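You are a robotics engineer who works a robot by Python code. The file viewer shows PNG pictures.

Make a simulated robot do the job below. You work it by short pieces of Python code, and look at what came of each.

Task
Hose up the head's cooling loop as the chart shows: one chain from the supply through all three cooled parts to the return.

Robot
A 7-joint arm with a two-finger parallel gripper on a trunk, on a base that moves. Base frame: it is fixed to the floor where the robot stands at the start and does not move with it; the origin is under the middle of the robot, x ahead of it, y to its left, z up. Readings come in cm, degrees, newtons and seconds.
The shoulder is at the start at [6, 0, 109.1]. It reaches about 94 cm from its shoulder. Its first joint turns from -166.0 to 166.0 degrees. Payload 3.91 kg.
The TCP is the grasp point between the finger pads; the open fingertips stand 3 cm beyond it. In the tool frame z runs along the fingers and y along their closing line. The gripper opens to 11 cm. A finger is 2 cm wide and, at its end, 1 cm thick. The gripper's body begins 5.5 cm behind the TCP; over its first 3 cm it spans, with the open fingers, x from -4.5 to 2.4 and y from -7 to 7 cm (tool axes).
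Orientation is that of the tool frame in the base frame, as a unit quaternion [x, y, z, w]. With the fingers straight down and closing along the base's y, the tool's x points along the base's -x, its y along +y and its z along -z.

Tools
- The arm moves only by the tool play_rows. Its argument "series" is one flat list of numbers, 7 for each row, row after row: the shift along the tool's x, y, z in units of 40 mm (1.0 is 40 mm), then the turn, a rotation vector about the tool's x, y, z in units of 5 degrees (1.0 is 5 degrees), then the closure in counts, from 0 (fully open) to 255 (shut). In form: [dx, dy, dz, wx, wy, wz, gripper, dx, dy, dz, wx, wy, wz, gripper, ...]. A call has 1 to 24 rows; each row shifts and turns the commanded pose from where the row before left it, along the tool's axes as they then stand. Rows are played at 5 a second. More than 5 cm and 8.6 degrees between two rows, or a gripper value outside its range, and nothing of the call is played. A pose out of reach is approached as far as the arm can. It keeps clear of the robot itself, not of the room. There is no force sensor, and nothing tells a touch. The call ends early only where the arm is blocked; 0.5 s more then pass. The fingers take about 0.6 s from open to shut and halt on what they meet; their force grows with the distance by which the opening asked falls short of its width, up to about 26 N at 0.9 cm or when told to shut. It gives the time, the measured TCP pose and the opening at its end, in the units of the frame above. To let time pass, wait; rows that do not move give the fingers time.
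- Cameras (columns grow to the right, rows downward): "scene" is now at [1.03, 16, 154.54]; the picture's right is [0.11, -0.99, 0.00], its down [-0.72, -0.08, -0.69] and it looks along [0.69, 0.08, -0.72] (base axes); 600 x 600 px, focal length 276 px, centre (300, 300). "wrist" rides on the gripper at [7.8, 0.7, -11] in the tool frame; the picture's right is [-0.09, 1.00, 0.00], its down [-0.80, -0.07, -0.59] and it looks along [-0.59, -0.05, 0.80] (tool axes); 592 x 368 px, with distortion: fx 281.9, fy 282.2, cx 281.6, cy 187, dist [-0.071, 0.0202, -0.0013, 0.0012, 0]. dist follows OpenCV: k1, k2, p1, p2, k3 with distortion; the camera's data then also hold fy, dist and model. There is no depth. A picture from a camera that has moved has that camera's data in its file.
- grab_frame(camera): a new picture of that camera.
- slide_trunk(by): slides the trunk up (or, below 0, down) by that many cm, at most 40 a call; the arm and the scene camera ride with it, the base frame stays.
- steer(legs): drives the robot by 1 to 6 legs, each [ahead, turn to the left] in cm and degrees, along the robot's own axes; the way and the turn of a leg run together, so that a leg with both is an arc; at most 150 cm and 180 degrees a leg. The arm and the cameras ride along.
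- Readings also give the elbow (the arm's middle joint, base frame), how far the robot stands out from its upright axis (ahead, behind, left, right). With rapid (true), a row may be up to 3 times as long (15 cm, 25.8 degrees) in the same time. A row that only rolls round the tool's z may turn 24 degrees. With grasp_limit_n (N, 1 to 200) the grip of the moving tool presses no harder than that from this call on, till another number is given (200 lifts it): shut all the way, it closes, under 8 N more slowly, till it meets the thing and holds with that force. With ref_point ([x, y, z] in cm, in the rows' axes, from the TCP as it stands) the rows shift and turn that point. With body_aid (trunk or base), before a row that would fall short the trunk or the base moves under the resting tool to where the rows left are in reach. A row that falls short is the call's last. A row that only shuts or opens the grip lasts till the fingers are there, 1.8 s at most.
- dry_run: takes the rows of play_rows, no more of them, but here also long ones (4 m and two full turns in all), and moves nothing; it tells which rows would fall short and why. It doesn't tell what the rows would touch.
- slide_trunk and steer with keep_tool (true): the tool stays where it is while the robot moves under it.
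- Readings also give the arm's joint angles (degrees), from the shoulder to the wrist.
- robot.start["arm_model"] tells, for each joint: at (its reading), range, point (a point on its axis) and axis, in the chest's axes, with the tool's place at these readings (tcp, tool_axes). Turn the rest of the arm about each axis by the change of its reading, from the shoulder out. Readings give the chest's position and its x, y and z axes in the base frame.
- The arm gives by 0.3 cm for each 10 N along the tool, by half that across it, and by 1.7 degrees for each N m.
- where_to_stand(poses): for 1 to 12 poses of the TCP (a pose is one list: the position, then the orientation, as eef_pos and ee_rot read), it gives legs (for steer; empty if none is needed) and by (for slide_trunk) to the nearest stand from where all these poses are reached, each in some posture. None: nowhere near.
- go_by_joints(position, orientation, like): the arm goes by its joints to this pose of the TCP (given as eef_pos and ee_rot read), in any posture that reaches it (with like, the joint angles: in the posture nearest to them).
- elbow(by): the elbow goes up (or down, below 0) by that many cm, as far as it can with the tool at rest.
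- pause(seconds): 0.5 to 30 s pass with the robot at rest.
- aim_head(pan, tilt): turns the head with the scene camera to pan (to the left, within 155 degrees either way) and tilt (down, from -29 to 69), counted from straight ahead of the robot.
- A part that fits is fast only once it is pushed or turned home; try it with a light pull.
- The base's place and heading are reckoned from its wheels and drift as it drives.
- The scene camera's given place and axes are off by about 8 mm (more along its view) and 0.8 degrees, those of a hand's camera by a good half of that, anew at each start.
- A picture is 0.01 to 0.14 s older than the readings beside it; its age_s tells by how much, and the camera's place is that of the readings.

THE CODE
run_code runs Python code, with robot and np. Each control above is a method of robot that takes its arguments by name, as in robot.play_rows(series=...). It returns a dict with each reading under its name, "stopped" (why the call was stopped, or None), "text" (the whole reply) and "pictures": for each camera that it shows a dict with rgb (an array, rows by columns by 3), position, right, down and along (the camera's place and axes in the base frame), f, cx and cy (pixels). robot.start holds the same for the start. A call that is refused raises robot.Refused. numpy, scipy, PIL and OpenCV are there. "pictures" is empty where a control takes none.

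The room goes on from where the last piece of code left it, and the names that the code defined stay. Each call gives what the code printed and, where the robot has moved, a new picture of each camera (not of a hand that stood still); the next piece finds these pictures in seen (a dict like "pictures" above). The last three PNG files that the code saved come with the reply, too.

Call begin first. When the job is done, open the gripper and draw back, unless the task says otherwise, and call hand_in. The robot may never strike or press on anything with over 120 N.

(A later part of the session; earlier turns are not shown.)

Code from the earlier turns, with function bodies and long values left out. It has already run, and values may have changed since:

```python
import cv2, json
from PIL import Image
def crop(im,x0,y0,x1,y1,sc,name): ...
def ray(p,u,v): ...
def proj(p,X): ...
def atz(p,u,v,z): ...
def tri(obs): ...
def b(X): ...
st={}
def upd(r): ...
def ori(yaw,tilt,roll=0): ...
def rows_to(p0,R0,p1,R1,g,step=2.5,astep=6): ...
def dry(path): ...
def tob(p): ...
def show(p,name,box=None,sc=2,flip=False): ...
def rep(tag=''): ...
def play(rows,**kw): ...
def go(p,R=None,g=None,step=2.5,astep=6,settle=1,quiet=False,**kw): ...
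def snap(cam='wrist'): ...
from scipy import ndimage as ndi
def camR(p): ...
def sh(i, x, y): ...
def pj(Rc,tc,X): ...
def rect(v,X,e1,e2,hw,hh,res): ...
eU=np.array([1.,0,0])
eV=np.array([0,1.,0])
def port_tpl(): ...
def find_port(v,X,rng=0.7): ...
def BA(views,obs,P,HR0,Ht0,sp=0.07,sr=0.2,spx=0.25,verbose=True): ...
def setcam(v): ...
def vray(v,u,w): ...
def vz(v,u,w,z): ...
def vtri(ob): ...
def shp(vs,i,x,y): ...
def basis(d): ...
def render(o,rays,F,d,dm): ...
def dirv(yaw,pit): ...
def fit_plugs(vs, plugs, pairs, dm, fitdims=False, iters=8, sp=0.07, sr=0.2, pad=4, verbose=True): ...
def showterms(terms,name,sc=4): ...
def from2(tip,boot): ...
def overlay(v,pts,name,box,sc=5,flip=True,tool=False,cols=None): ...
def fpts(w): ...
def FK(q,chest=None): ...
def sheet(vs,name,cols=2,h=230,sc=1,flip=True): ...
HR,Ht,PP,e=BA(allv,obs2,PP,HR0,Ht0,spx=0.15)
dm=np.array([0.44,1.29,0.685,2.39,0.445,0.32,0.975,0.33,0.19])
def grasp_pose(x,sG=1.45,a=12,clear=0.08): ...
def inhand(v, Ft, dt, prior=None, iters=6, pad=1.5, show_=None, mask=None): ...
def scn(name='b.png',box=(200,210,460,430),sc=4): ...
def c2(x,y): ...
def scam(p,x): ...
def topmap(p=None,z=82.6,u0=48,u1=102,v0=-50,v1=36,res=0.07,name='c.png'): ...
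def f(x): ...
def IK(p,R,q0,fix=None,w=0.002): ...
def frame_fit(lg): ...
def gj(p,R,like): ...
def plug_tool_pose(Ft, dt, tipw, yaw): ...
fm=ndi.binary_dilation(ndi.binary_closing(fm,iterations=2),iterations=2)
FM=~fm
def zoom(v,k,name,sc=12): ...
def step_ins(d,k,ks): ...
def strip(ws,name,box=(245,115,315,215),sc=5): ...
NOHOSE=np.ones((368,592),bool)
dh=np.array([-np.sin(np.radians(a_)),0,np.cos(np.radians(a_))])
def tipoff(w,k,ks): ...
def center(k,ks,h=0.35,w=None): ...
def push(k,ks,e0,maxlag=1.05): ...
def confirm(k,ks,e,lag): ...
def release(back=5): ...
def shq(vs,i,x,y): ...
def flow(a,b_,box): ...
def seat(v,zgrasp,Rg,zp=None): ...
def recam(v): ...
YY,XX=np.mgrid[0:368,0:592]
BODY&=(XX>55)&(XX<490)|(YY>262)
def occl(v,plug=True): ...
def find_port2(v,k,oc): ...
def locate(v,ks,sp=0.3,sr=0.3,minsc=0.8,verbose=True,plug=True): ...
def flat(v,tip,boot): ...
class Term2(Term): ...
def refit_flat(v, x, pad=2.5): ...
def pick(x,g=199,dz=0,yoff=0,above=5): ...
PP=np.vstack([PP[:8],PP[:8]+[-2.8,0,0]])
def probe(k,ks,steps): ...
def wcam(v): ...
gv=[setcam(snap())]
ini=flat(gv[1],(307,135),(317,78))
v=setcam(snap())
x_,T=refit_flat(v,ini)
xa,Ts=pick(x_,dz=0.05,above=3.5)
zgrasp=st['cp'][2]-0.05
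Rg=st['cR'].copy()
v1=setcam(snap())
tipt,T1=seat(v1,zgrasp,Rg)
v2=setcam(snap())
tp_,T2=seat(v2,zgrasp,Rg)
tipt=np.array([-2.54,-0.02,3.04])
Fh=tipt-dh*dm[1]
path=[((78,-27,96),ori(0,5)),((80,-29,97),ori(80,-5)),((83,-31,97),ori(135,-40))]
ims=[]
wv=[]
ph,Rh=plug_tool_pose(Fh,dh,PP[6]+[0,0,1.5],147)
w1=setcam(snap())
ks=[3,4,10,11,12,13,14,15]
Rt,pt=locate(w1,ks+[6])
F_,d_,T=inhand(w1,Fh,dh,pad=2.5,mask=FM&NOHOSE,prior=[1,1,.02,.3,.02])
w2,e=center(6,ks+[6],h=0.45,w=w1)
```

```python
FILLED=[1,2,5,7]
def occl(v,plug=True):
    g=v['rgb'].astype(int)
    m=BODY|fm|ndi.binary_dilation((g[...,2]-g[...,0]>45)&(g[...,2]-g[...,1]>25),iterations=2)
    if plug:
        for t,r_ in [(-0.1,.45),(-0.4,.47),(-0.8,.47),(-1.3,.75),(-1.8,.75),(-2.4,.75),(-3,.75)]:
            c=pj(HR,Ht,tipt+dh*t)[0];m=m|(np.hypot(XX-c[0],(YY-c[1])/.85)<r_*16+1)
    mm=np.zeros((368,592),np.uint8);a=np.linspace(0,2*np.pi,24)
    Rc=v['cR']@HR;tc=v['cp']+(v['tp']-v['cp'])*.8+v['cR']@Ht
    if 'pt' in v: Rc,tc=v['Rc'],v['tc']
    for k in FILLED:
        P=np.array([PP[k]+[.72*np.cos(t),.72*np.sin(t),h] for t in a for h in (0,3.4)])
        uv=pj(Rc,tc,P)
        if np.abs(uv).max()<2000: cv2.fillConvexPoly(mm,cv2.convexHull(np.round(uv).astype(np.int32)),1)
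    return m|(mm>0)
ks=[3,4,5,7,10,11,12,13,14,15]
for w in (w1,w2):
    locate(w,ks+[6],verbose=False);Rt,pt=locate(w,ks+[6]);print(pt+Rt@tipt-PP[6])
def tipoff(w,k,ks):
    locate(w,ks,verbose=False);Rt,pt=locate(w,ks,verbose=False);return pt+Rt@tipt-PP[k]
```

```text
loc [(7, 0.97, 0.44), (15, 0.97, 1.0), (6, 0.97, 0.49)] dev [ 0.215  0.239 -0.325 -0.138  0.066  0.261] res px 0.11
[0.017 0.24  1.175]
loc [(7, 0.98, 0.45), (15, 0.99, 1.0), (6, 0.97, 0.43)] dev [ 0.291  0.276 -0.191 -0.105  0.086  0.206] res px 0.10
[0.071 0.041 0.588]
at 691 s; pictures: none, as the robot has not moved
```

```python
w2,e=center(6,ks+[6],h=0.25,w=w2)
ws,e,lag=push(6,ks,e);strip(ws[-5:],'a.png',sc=4)
```

```text
centre [-0.078 -0.156  0.27 ]
tip [-0.034 -0.052 -0.274] cmdz -0.08 lag -0.02 1.26
tip [-0.035 -0.05  -0.273] cmdz -0.33 lag 0.23 1.26
tip [-0.023 -0.057 -0.281] cmdz -0.58 lag 0.47 1.26
tip [-0.028 -0.046 -0.26 ] cmdz -0.83 lag 0.74 1.26
tip [ 0.158 -0.108 -0.975] cmdz -1.08 lag 0.27 1.26
tip [ 0.158 -0.109 -1.011] cmdz -1.33 lag 0.49 1.26
tip [ 0.171 -0.132 -1.154] cmdz -1.58 lag 0.60 1.26
tip [ 0.173 -0.134 -1.21 ] cmdz -1.83 lag 0.79 1.26
tip [ 0.165 -0.117 -1.571] cmdz -2.08 lag 0.68 1.26
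at 698 s; pictures: scene, wrist, a.png
```

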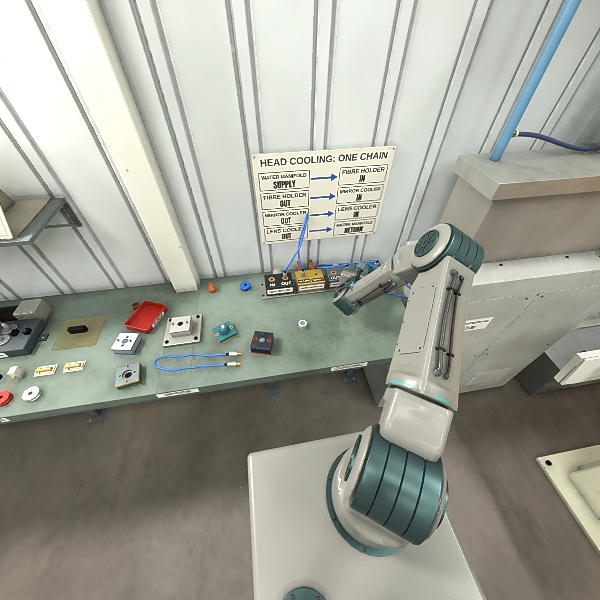

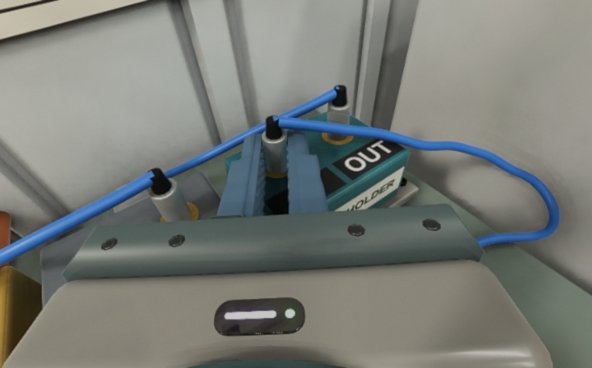

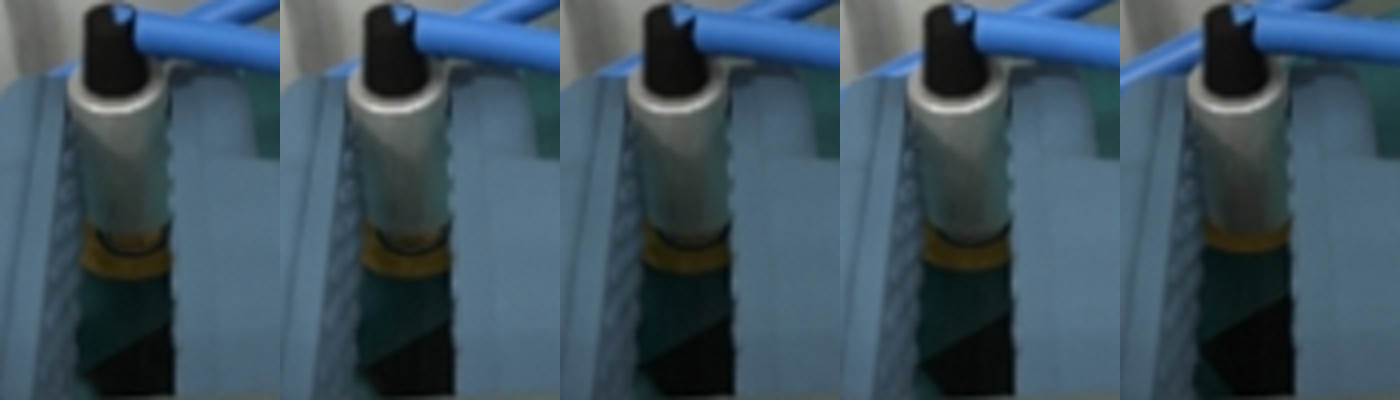

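```python
wh=ws[-1]
los=(tipt-Ht)/np.linalg.norm(tipt-Ht);print(wh['Rt']@los)
tipt=tipt-los*0.28;print(tipt,tipoff(wh,6,ks))
go(st['cp']+[0.13,-0.06,0.62],step=.25,settle=3,quiet=True)
wa=setcam(snap());print(tipoff(wa,6,ks),wa['pt']-wa['cp'])
go(st['cp'],g=205,settle=3,quiet=True)
go(st['cp']+[0,0,0.4],step=.25,settle=3,quiet=True)
wb=setcam(snap());print(tipoff(wb,6,ks),wb['pt']-wb['cp'])
go(st['cp'],g=255,settle=4)
wc=setcam(snap());ec=tipoff(wc,6,ks);print(ec,wc['pt']-wc['cp'])
strip([wh,wa,wb,wc],'a.png',sc=5)
```

```text
[ 0.601 -0.325 -0.73 ]
[-2.38  -0.005  2.811] [-0.003 -0.026 -1.366]
[-0.015  0.003 -1.331] [ 0.253  0.124 -0.077]
[ 0.037 -0.081 -1.01 ] [ 0.307  0.037 -0.153]
go [ 88.79 -34.21  89.  ] err [0.35 0.01 0.12] rot [ 0.06 -0.24  0.35] q [  36.5   64.8   31.4  104.4 -163.5   71.1  -31.6] open 1.27 chz 109.13
[ 0.017 -0.031 -0.96 ] [ 0.286  0.089 -0.104]
at 703 s; pictures: scene, wrist, a.png
```

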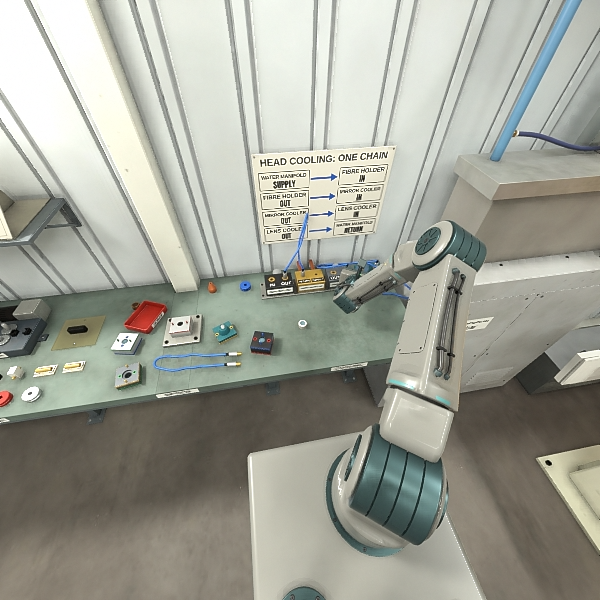

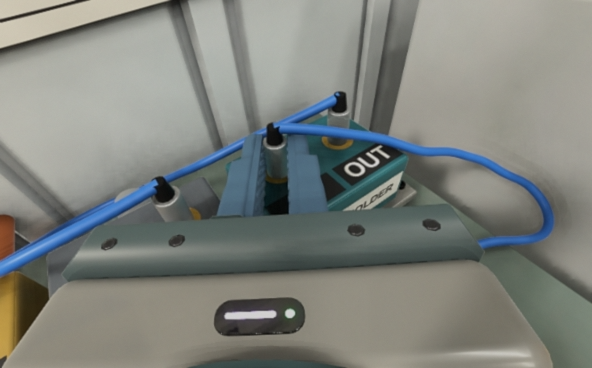

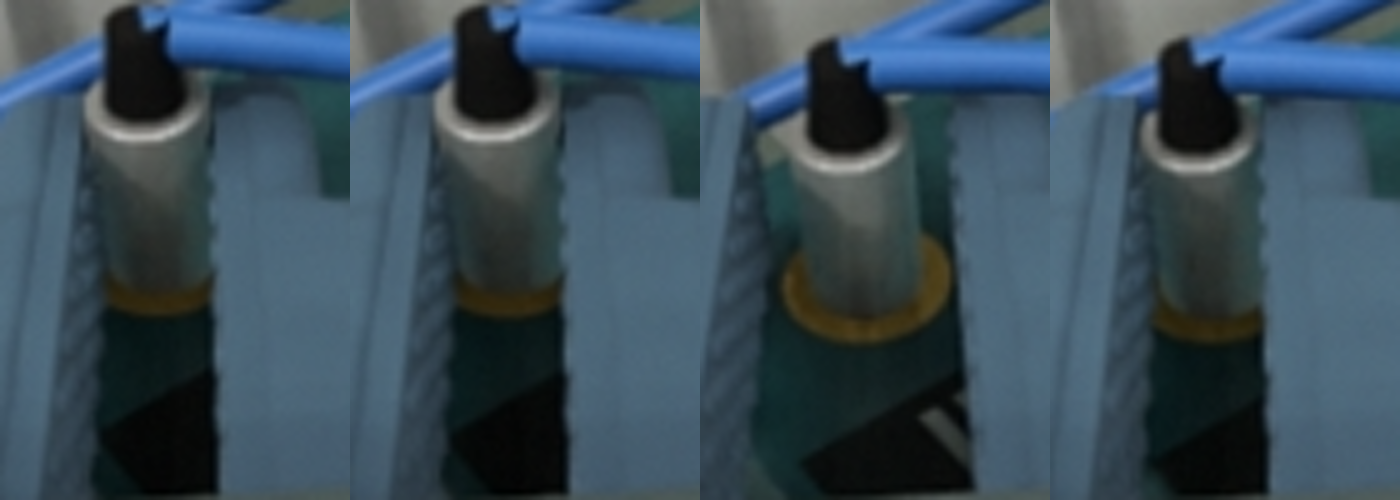

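```python
tipt=tipt+dh*0.37
ws=probe(6,ks,[(-0.45,2),(-0.4,4),(0.85,3),(0.3,4),(-0.3,2)])
strip(ws,'a.png',box=(255,150,300,205),sc=6)
```

```text
tip [ 0.024 -0.041 -1.34 ] cmdz -1.67 meas dz 0.54 109.02
tip [ 0.028 -0.044 -1.352] cmdz -2.07 meas dz 0.84 109.08
tip [ 0.029 -0.032 -1.336] cmdz -1.22 meas dz -0.04 109.02
tip [ 0.034 -0.037 -1.343] cmdz -0.92 meas dz -0.32 109.06
tip [ 0.029 -0.033 -1.336] cmdz -1.22 meas dz -0.03 108.97
at 709 s; pictures: scene, wrist, a.png
```

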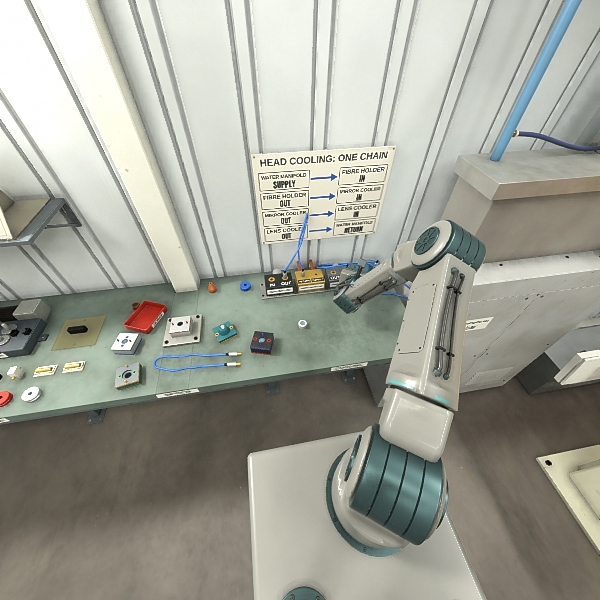

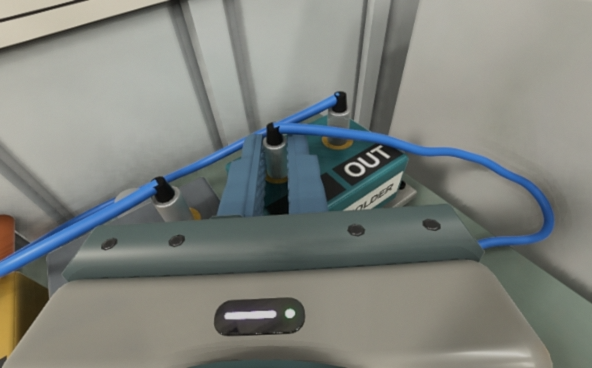

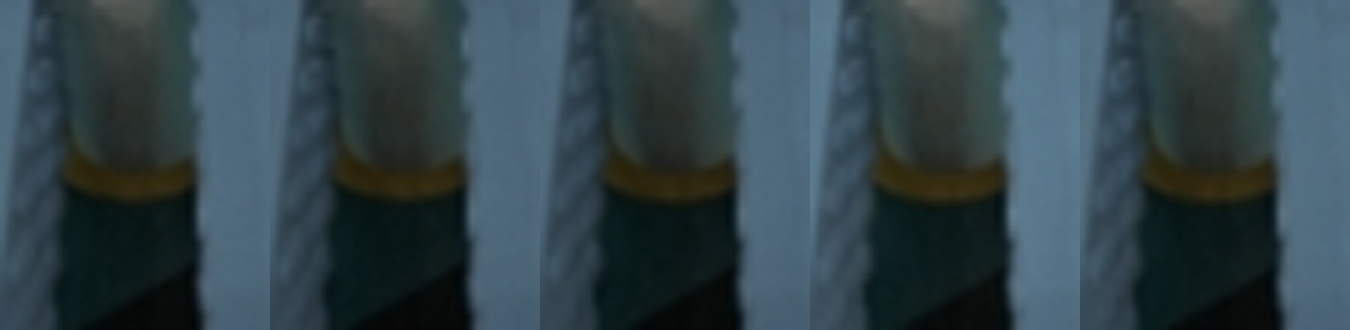

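```python
FILLED=[1,2,5,6,7]
release(5)
go((80,-29,98),ori(140,-55),step=1.5,quiet=True)
go((80,-27,96),ori(95,-10),step=1.5,settle=2);gv=[setcam(snap())]
go((80,-23,93),ori(75,8),g=150,step=1.5,settle=2);gv.append(setcam(snap()))
Image.fromarray(rect(gv[1],np.array([81,-27,82.6]),-eV,-eU,12,10,0.025)).save('a.png')
p=scn(box=(270,220,450,390),sc=4)
```

```text
go [ 80. -27.  96.] err [ 0.1   0.15 -0.1 ] rot [ 0.01 -0.28  0.18] q [ 44.7  51.6  53.8  92.2 -56.9  64.2 -66.8] open 2.79 chz 108.8
go [ 80. -23.  93.] err [ 0.31 -0.02  0.03] rot [ 0.   -0.65  0.08] q [ 48.9  56.9  57.6  92.9 -46.5  56.1 -53.5] open 4.56 chz 108.82
at 718 s; pictures: scene, wrist, a.png, b.png
```

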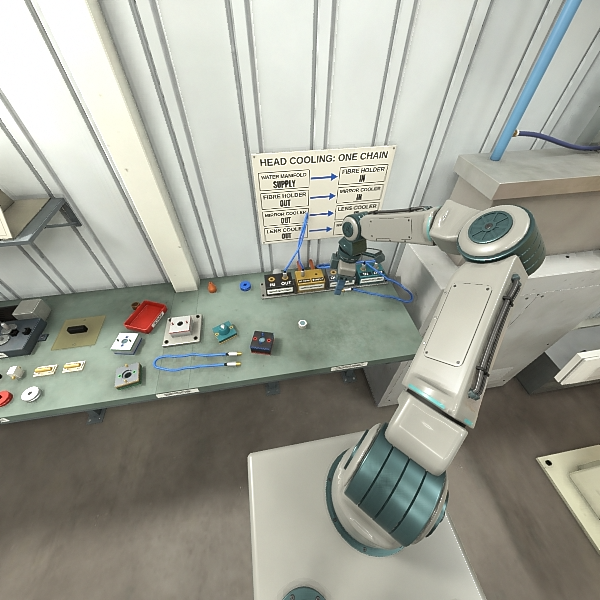

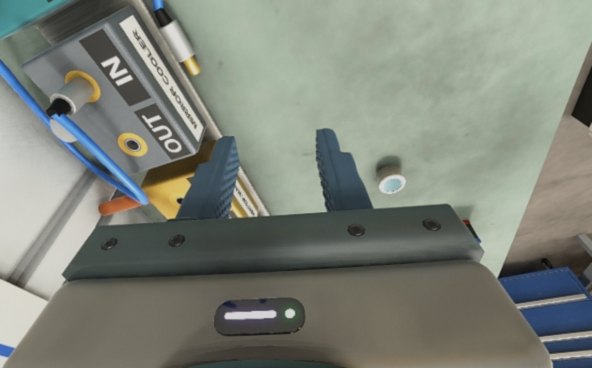

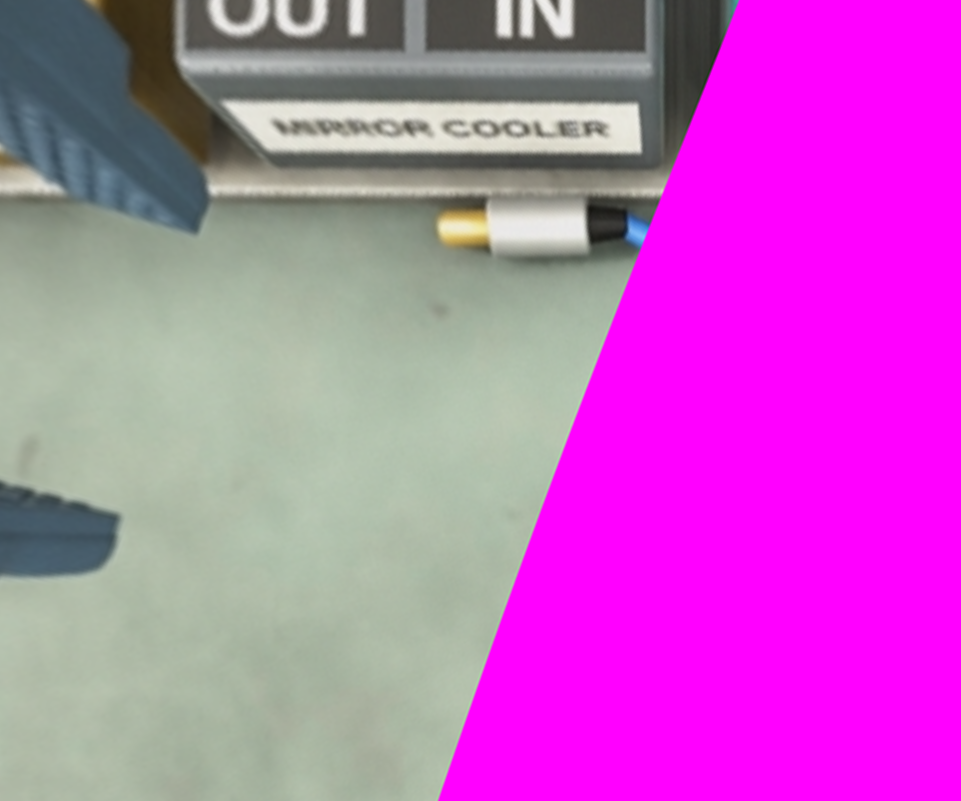

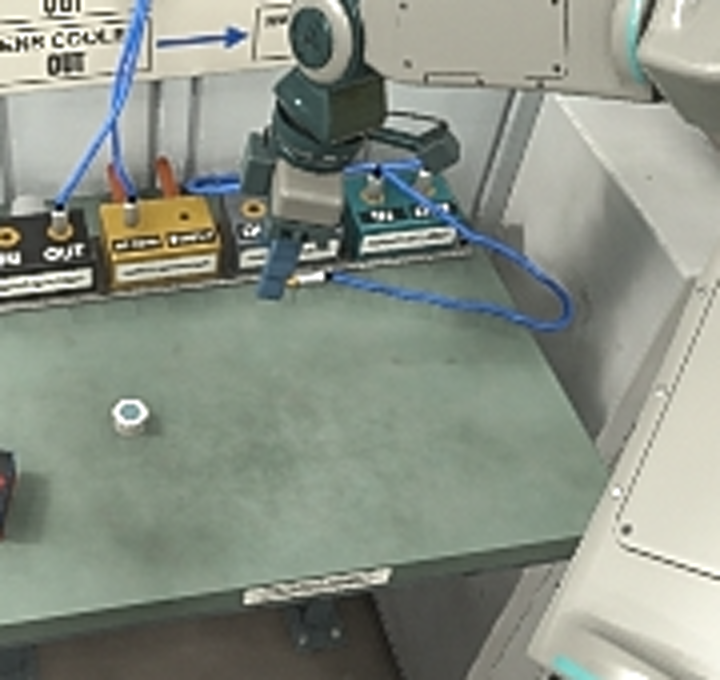

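```python
go((80,-29,93),ori(75,0),step=1.5,settle=2);w=setcam(snap());gv.append(w)
im=rect(w,np.array([82,-34,82.4]),-eV,-eU,8,6,0.02)
for u in range(78,88,2):
    for v_ in range(-40,-26,2): cv2.drawMarker(im,(int((-26-v_)/.02),int((88-u)/.02)),(255,255,0),cv2.MARKER_CROSS,7,1)
Image.fromarray(im).save('a.png')
```

```text
go [ 80. -29.  93.] err [ 0.21  0.01 -0.01] rot [-0.   -0.51  0.1 ] q [ 48.6  55.7  52.9  89.3 -49.3  60.1 -56.6] open 4.56 chz 108.82
at 720 s; pictures: scene, wrist, a.png
```

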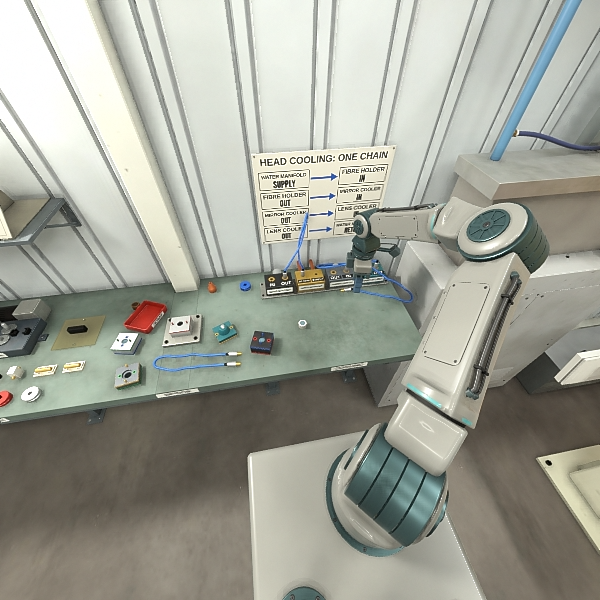

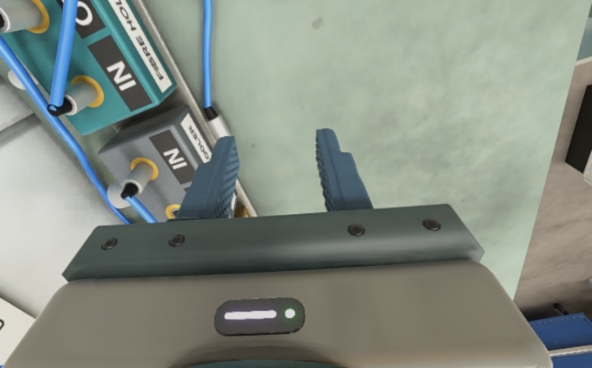

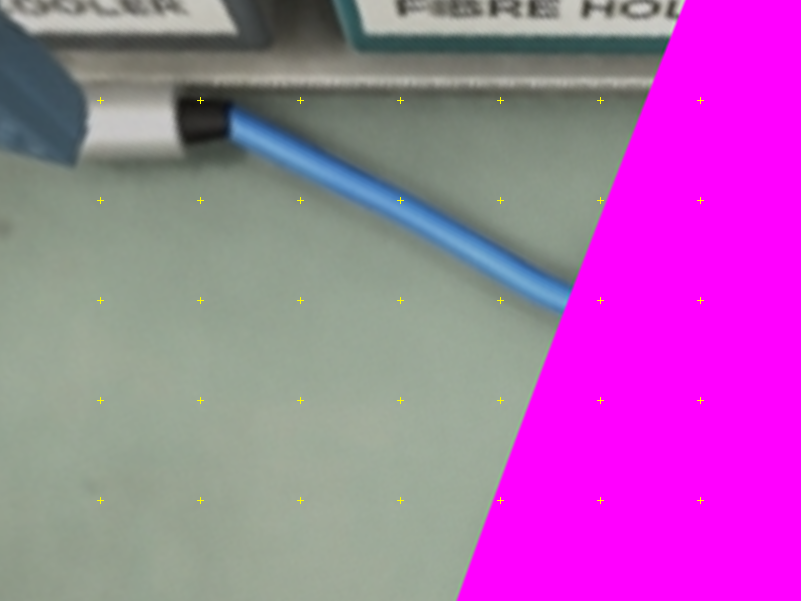

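```python
R=ori(62,0);p=np.array([83.3,-34.9,85.05])-[0.2,0,0]
go(p+[-1,0,6],R,g=216,step=1,settle=1)
go(p+[0,0,2],R,step=.7,settle=2);wa=setcam(snap())
go(p,R,step=.5,settle=2);wb=setcam(snap())
go(p,R,g=246,settle=4);wc=setcam(snap())
strip([wa,wb,wc],'a.png',box=(215,90,335,215),sc=4)
```

```text
go [ 82.1  -34.9   91.05] err [ 0.29 -0.08 -0.13] rot [ 0.08 -0.22  0.13] q [ 48.5  60.3  49.3  79.3 -48.   62.  -52.6] open 1.68 chz 108.76
go [ 83.1  -34.9   87.05] err [ 0.29 -0.1  -0.21] rot [ 0.12 -0.32  0.13] q [ 46.7  65.   47.9  76.7 -50.7  60.  -52. ] open 1.68 chz 108.79
go [ 83.1  -34.9   85.05] err [ 0.32 -0.01 -0.06] rot [ 0.12 -0.32  0.13] q [ 46.1  66.6  46.7  76.4 -51.3  58.4 -51.7] open 1.68 chz 108.79
go [ 83.1  -34.9   85.05] err [ 0.33 -0.01 -0.06] rot [ 0.22 -0.28  0.13] q [ 46.1  66.6  46.7  76.4 -51.3  58.4 -51.7] open 0.54 chz 108.79
at 726 s; pictures: scene, wrist, a.png
```

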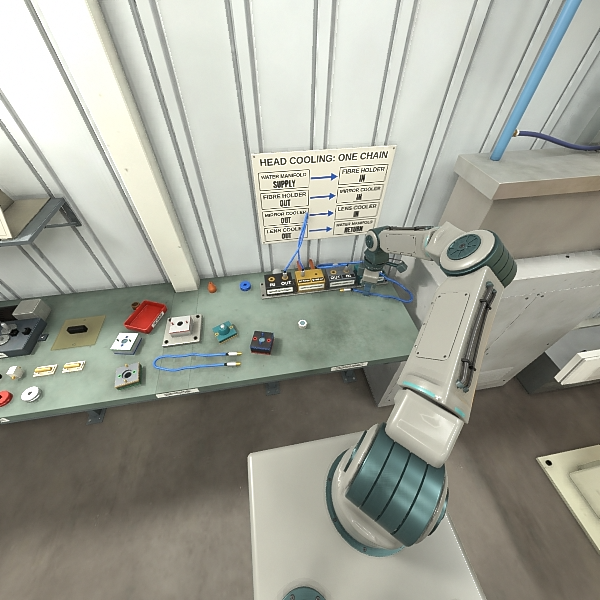

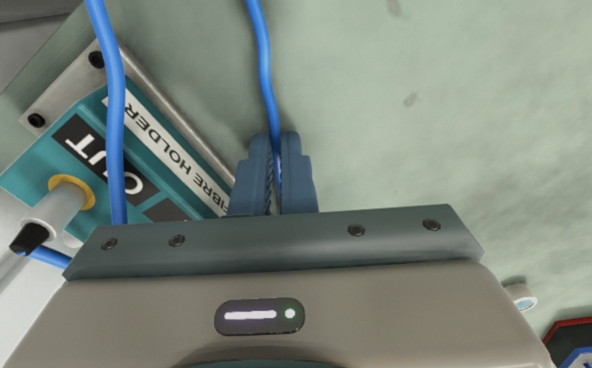

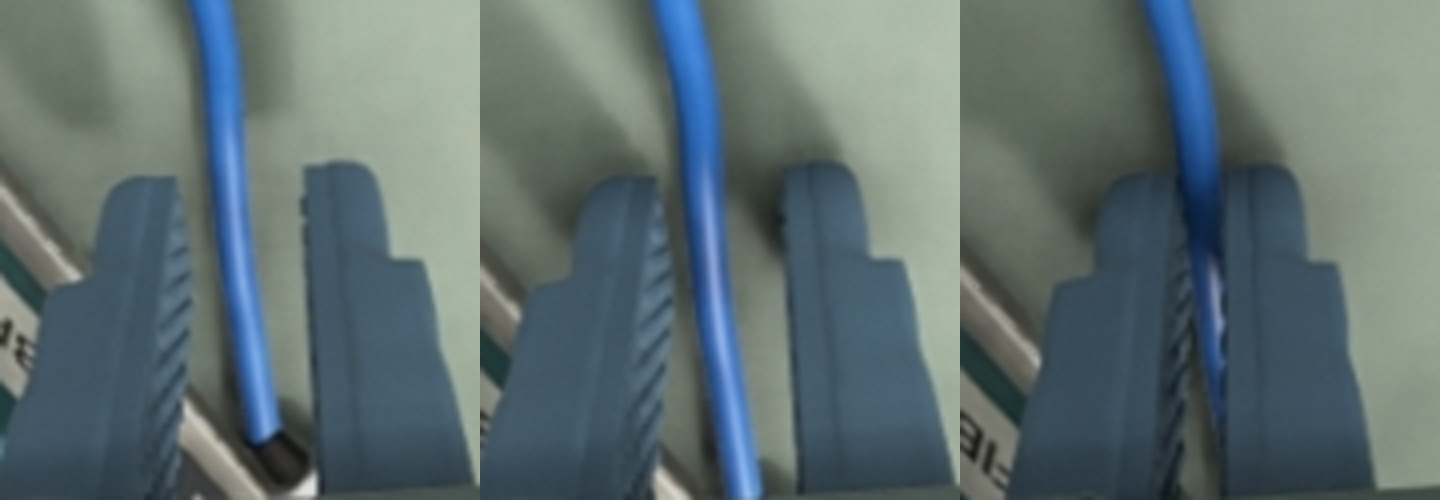

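```python
go(st['cp']+[-1.5,0,0.3],step=.4,settle=0,quiet=True)
go((73,-32,85.3),ori(55,0),step=.5,astep=2,settle=3)
p1=snap('scene');show(p1,'a.png',(270,220,450,390),4)
go((73,-32,85.05),step=.3,settle=1,quiet=True)
go(st['cp'],g=236,settle=3,quiet=True);go(st['cp'],g=200,settle=4,quiet=True)
go(st['cp']+[0,0,6],step=1,settle=3)
go((76,-26,91),ori(55,8),g=150,step=1.5,settle=3);w=setcam(snap())
p=scn(box=(270,220,450,390),sc=4)
```

```text
go [ 73.  -32.   85.3] err [ 0.41 -0.25 -0.27] rot [-0.08 -0.14  0.22] q [ 52.5  55.2  44.2 102.2 -53.1  45.8 -35.2] open 0.56 chz 108.93
go [ 73.   -32.    91.05] err [ 0.33 -0.17 -0.14] rot [-0.08 -0.14  0.31] q [ 55.9  50.   49.3 102.6 -48.6  50.9 -38.3] open 2.34 chz 108.88
go [ 76. -26.  91.] err [ 0.38 -0.02 -0.13] rot [-0.3  -0.53  0.14] q [ 53.5  52.4  52.9 102.6 -47.   46.1 -34.8] open 4.58 chz 108.93
at 739 s; pictures: scene, wrist, a.png, b.png
```

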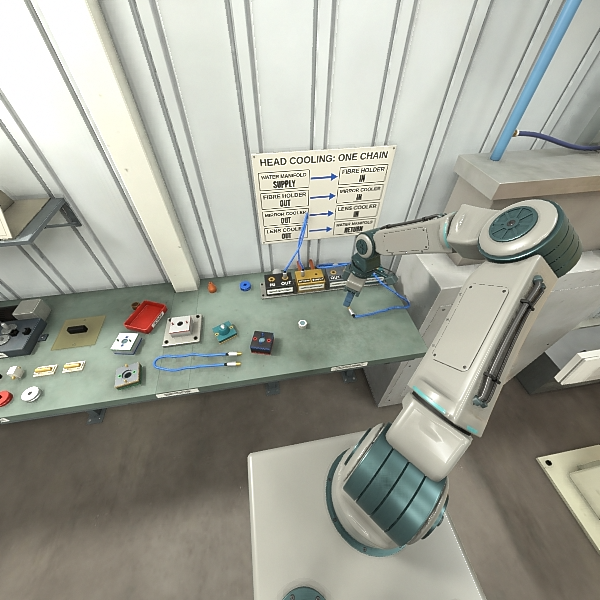

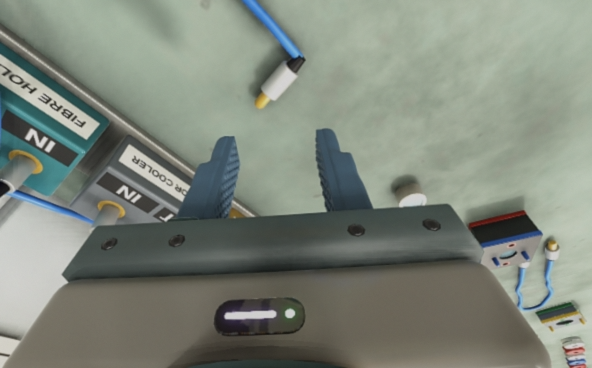

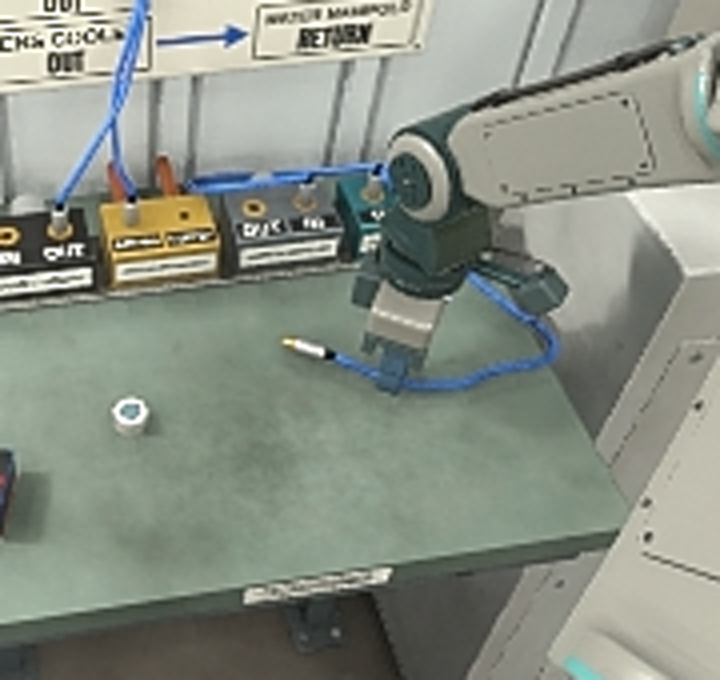

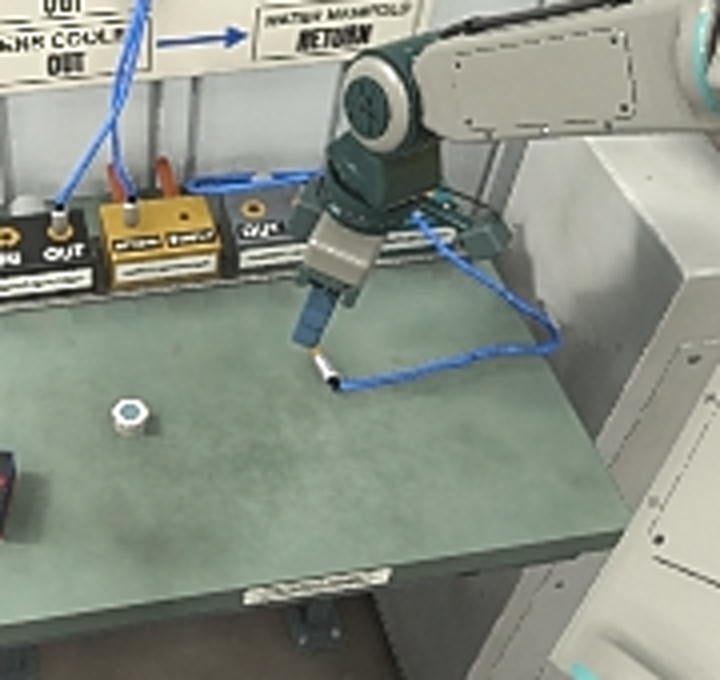

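```python
ini=flat(w,(260,104),(301,59));print(ini)
go((ini[0]-2.2,ini[1]-0.5,89),ori(ini[3],12),g=150,step=1.5,settle=2);v=setcam(snap())
x_,T=refit_flat(v,ini)
xx,dv,_,terms=fit_plugs([v,w],[x_],[(0,0),(1,0)],dm,iters=4,pad=2.5)
xa,Ts=pick(x_,dz=0.12,above=3.5)
wq=setcam(snap());locate(wq,[3,4,5,6,7,10,11,12,13,14,15],plug=False) if False else None
go(st['cp'],g=255,settle=3);zgrasp=st['cp'][2]-0.15;Rg=st['cR'].copy()
v1=setcam(snap());tipt,T1=seat(v1,zgrasp,Rg)
go(st['cp']+[0,0.5,3],step=.7,settle=2)
v2=setcam(snap());tp_,T2=seat(v2,zgrasp,Rg);showterms([T]+Ts+[T1,T2],'a.png',5)
```

```text
[np.float64(76.13026771552117), np.float64(-26.505575272116808), np.float64(82.67), np.float64(8.607666490837607), np.float64(0.0)]
go [ 73.93 -27.01  89.  ] err [ 0.32 -0.03 -0.17] rot [ 0.09 -0.16 -0.05] q [ 45.4  42.8  35.9 112.2 -44.4  26.   12. ] open 4.58 chz 108.9
flat fit [ 76.19  -26.722  82.67    9.635   0.   ] rms 5.1
plugs
 [[ 76.033 -26.72   82.954   9.406   0.161]] 
sd [0.065 0.055 0.078 0.237 0.44 ] 
dev [[ 0.048  0.023  0.005  0.015 -0.013 -0.083]
 [-0.048 -0.023 -0.005 -0.021  0.025  0.083]] 
rms [np.float64(4.7), np.float64(4.7)]
flat fit [ 76.419 -26.666  82.67    9.588   0.   ] rms 9.2
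go [ 74.48 -26.99  85.21] err [ 0.29 -0.14 -0.09] rot [ 0.1  -0.19 -0.08] q [ 41.7  46.9  31.2 110.9 -47.3  22.2  13.4] open 2.43 chz 108.9
flat fit [ 76.287 -26.725  82.67    9.397   0.   ] rms 9.6
in tool [-1.256 -0.036  2.866]
go [ 74.48 -26.99  85.21] err [ 0.28 -0.1  -0.09] rot [-0.02 -0.3  -0.07] q [ 41.8  46.9  31.2 110.9 -47.3  22.2  13.4] open 1.25 chz 108.9
inhand F [-1.299 -0.022  2.944] tip [-2.56  -0.028  3.217] a 77.79 side -0.26 sd [0.036 0.012 0.055 0.005 0.006] rms 10.7
tip by geometry [-2.375 -0.01   2.951]
go [ 74.48 -26.49  88.21] err [ 0.33 -0.05 -0.29] rot [-0.02 -0.29 -0.1 ] q [ 43.4  43.9  34.4 111.4 -44.5  25.2  11.7] open 1.25 chz 108.9
inhand F [-1.163 -0.015  2.754] tip [-2.419 -0.023  3.045] a 76.96 side -0.37 sd [0.026 0.011 0.038 0.005 0.006] rms 10.0
tip by geometry [-2.35  -0.016  2.945]
at 747 s; pictures: scene, wrist, a.png
```

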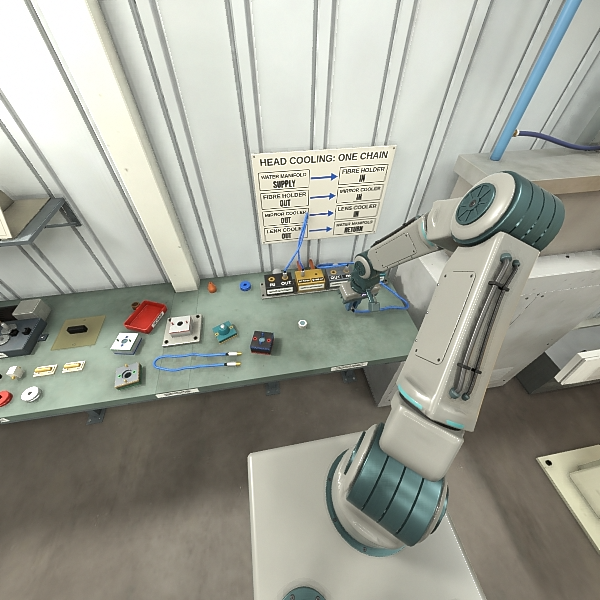

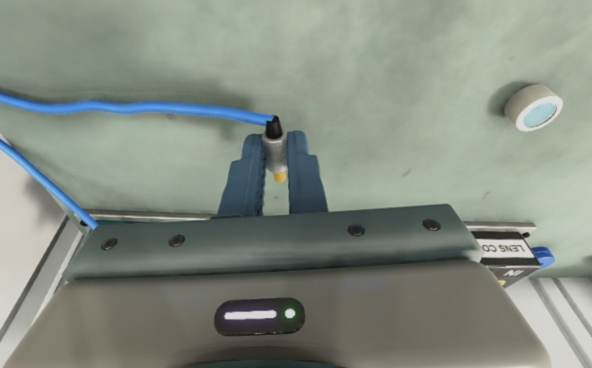

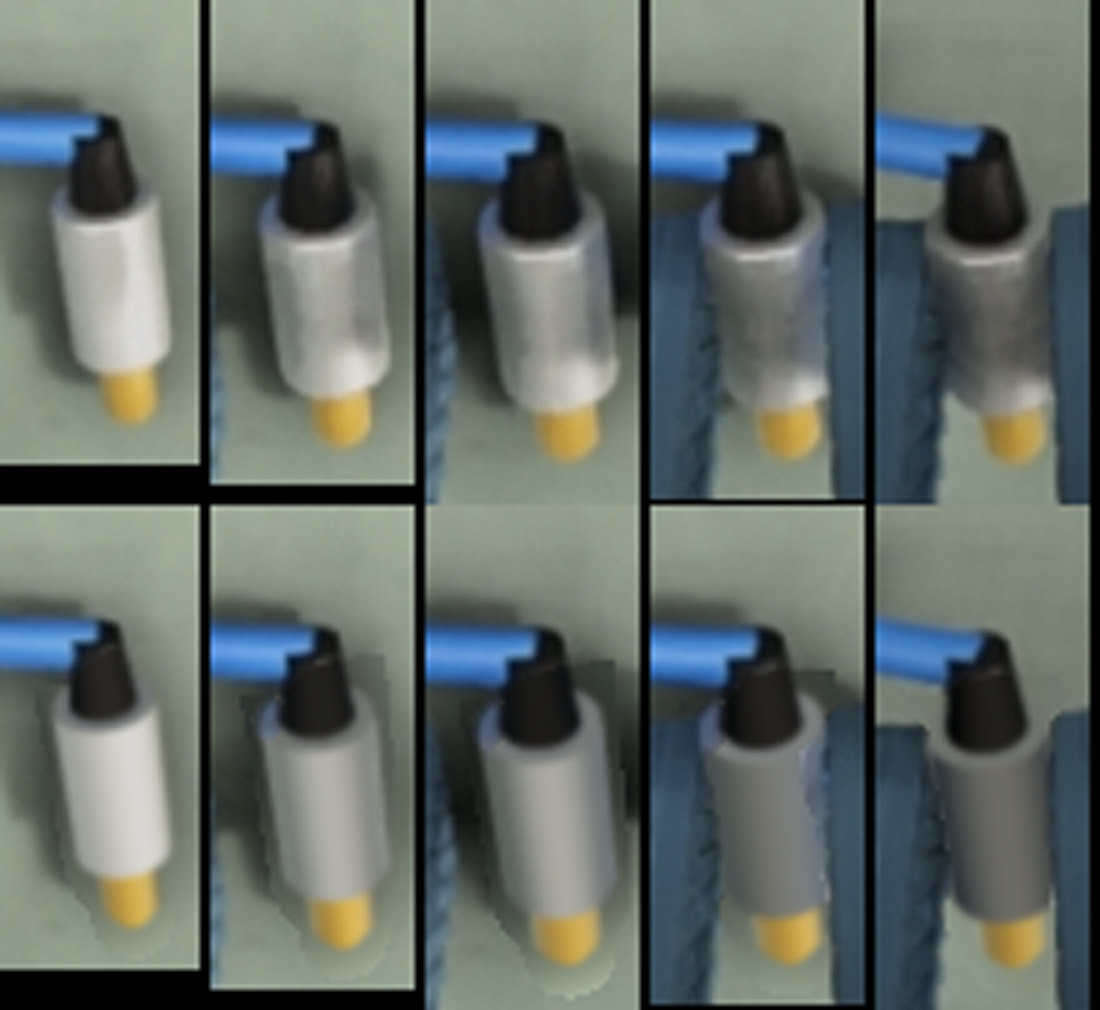

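```python
import inspect
print(st); print(tipt,dh,dm,Fh)
w=snap(); show(w,'w.png')
scn('s.png',None,1.5) if False else None
```

```text
{'g': 255, 'r': {'stopped': None, 'text': "time: 747.0\neef_pos: [79.27, 4.25, 87.92]\nee_rot: [-0.275, 0.956, 0.029, 0.103]\nopening: 1.25\njoint angles: [43.4, 43.9, 34.4, 111.4, -44.5, 25.2, 11.7]\nelbow: [56.11, -11.02, 134.16]\njoints allow a turn about the tool's z of: [250.0, -200.0]\ntrunk travel left (down, up): [-53.4, 7.6]\nrobot x, y, heading: [22.79, -5.45, 23.3]\nstands out: [59.1, 25.4, 25.8, 25.8]\nchest position: [22.96, -5.91, 108.9]\nchest axes: [[0.918, 0.3966, -0.0002], [-0.3966, 0.918, 0.0], [0.0002, 0.0001, 1.0]]\nhead pan, tilt: [-9.9, 47.9]", 'time': 747.0, 'eef_pos': [79.27, 4.25, 87.92], 'ee_rot': [-0.275, 0.956, 0.029, 0.103], 'opening': 1.25, 'joint angles': [43.4, 43.9, 34.4, 111.4, -44.5, 25.2, 11.7], 'elbow': [56.11, -11.02, 134.16], "joints allow a turn about the tool's z of": [250.0, -200.0], 'trunk travel left (down, up)': [-53.4, 7.6], 'robot x, y, heading': [22.79, -5.45, 23.3], 'stands out': [59.1, 25.4, 25.8, 25.8], 'chest position': [22.96, -5.91, 108.9], 'chest axes': [[0.918, 0.3966, -0.0002], [-0.3966, 0.918, 0.0], [0.0002, 0.0001, 1.0]], 'head pan, tilt': [-9.9, 47.9], 'pictures': {}}, 'p': array([ 74.816, -26.539,  87.92 ]), 'R': array([[-0.964, -0.165,  0.21 ],
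       [-0.161,  0.986,  0.034],
       [-0.213, -0.001, -0.977]]), 'q': array([ 43.4,  43.9,  34.4, 111.4, -44.5,  25.2,  11.7]), 'open': 1.25, 'cp': array([ 74.482, -26.493,  88.212]), 'cR': array([[-0.964, -0.167,  0.205],
       [-0.163,  0.986,  0.035],
       [-0.208, -0.   , -0.978]]), 'stop': False}
[-2.375 -0.01   2.951] [-0.978  0.     0.208] [0.44  1.29  0.685 2.39  0.445 0.32  0.975 0.33  0.19 ] [-1.278 -0.02   2.772]
at 747 s; pictures: w.png
```

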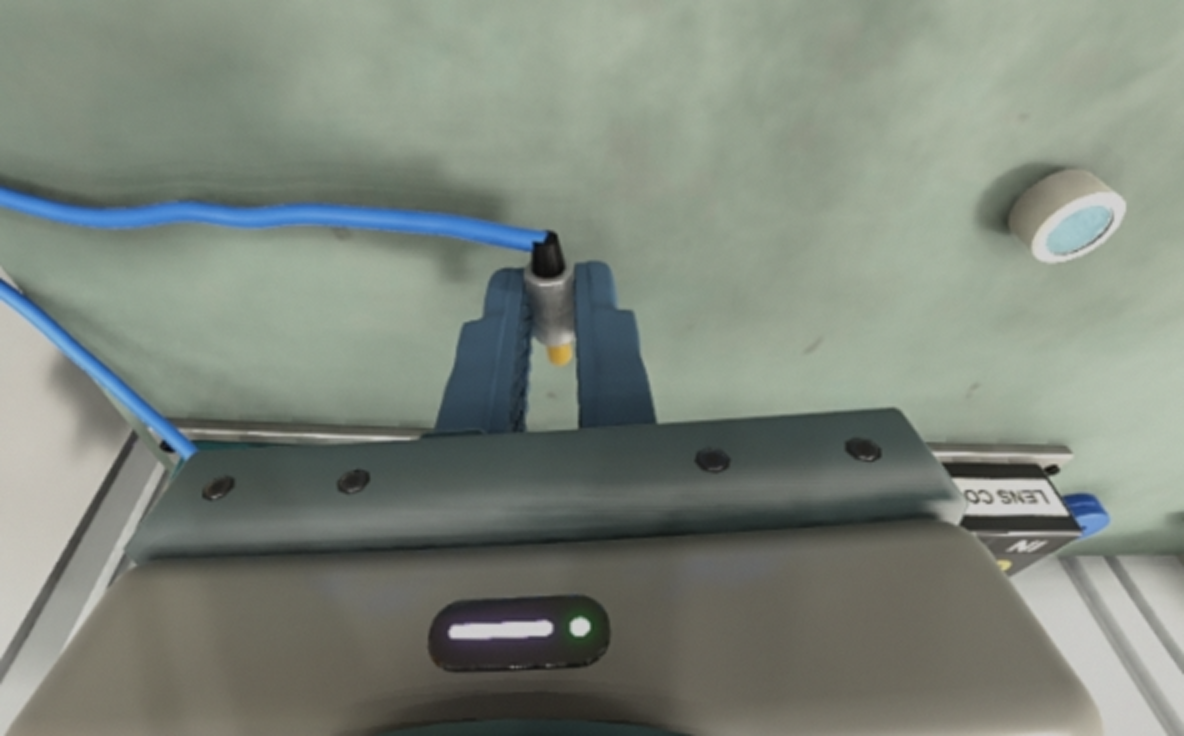

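```python
p=scn('b.png',(150,150,500,450),3)
```

```text
at 747 s; pictures: b.png
```

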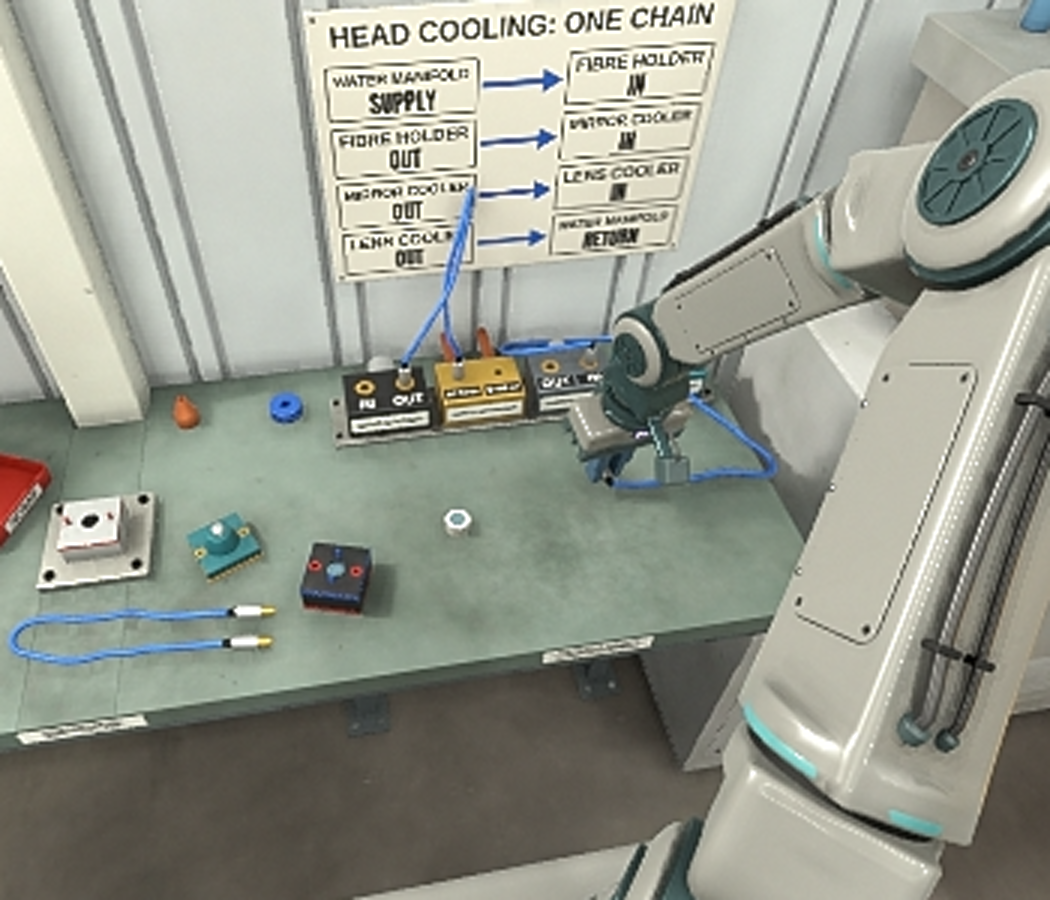

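```python
Fh=tipt-dh*dm[1]
pa,Ra=plug_tool_pose(Fh,dh,[90,-24,108],160)
pb,Rb_=plug_tool_pose(Fh,dh,[96.3,-24,113],160)
pc,Rc_=plug_tool_pose(Fh,dh,[96.3,-21,97],160)
pd,Rd=plug_tool_pose(Fh,dh,PP[3]+[0,0,1.5],160)
print(pa,pb,pc,pd)
path=[((78,-27,104),ori(9.6,12)),((80,-27,108),ori(85,-10)),((84,-25,110),ori(140,-45)),(pa,Ra),(pb,Rb_),(pc,Rc_),(pd,Rd)]
r=dry(path)
```

```text
[ 87.748 -23.191 110.937] [ 94.048 -23.191 115.937] [ 94.048 -20.191  99.937] [ 88.769 -17.013  91.396]
every row is in reach
at 747 s; pictures: scene, wrist
```

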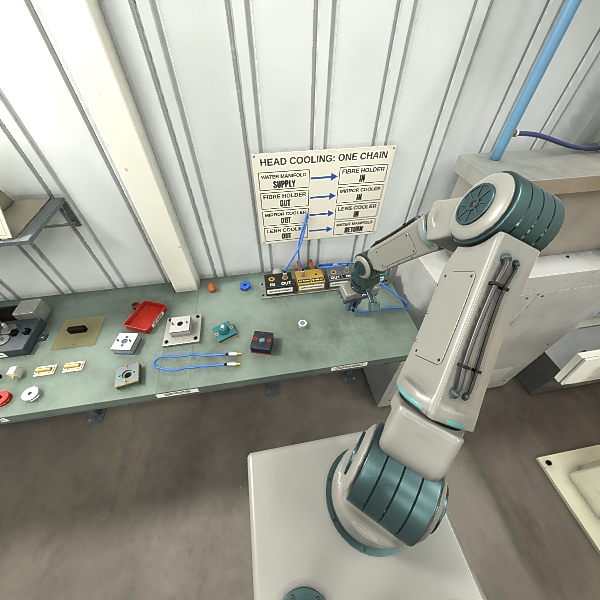

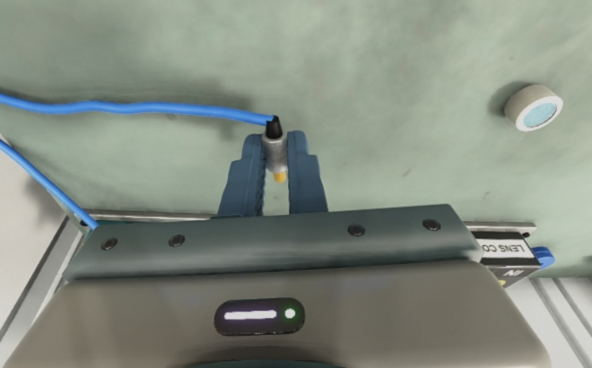

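```python
vs=[]
for p,R in path[:4]:
    go(p,R,step=2,astep=5); vs.append(snap())
sheet(vs,'sh.png',h=300)
p=scn('b.png',(200,170,460,390),4)
```

```text
go [ 78. -27. 104.] err [ 0.15  0.01 -0.2 ] rot [-0.02 -0.29 -0.11] q [ 51.9  35.   49.4  99.6 -30.3  47.5  -0.5] open 1.25 chz 108.92
go [ 80. -27. 108.] err [ 0.19 -0.01 -0.14] rot [-0.11 -0.37  0.4 ] q [ 45.6  43.6  58.3  84.  -47.5  77.1 -65.6] open 1.25 chz 108.88
go [ 84. -25. 110.] err [ 0.12  0.13 -0.17] rot [-0.31 -0.34  0.18] q [ 45.6  34.3  58.2 105.3 -88.4  53.3 -81.4] open 1.25 chz 108.75
go [ 87.75 -23.19 110.94] err [-0.04  0.05 -0.06] rot [-0.02 -0.41  0.16] q [  46.1   39.2   54.5  117.4 -150.5   57.5  -45.8] open 1.25 chz 108.93
at 759 s; pictures: scene, wrist, sh.png, b.png
```

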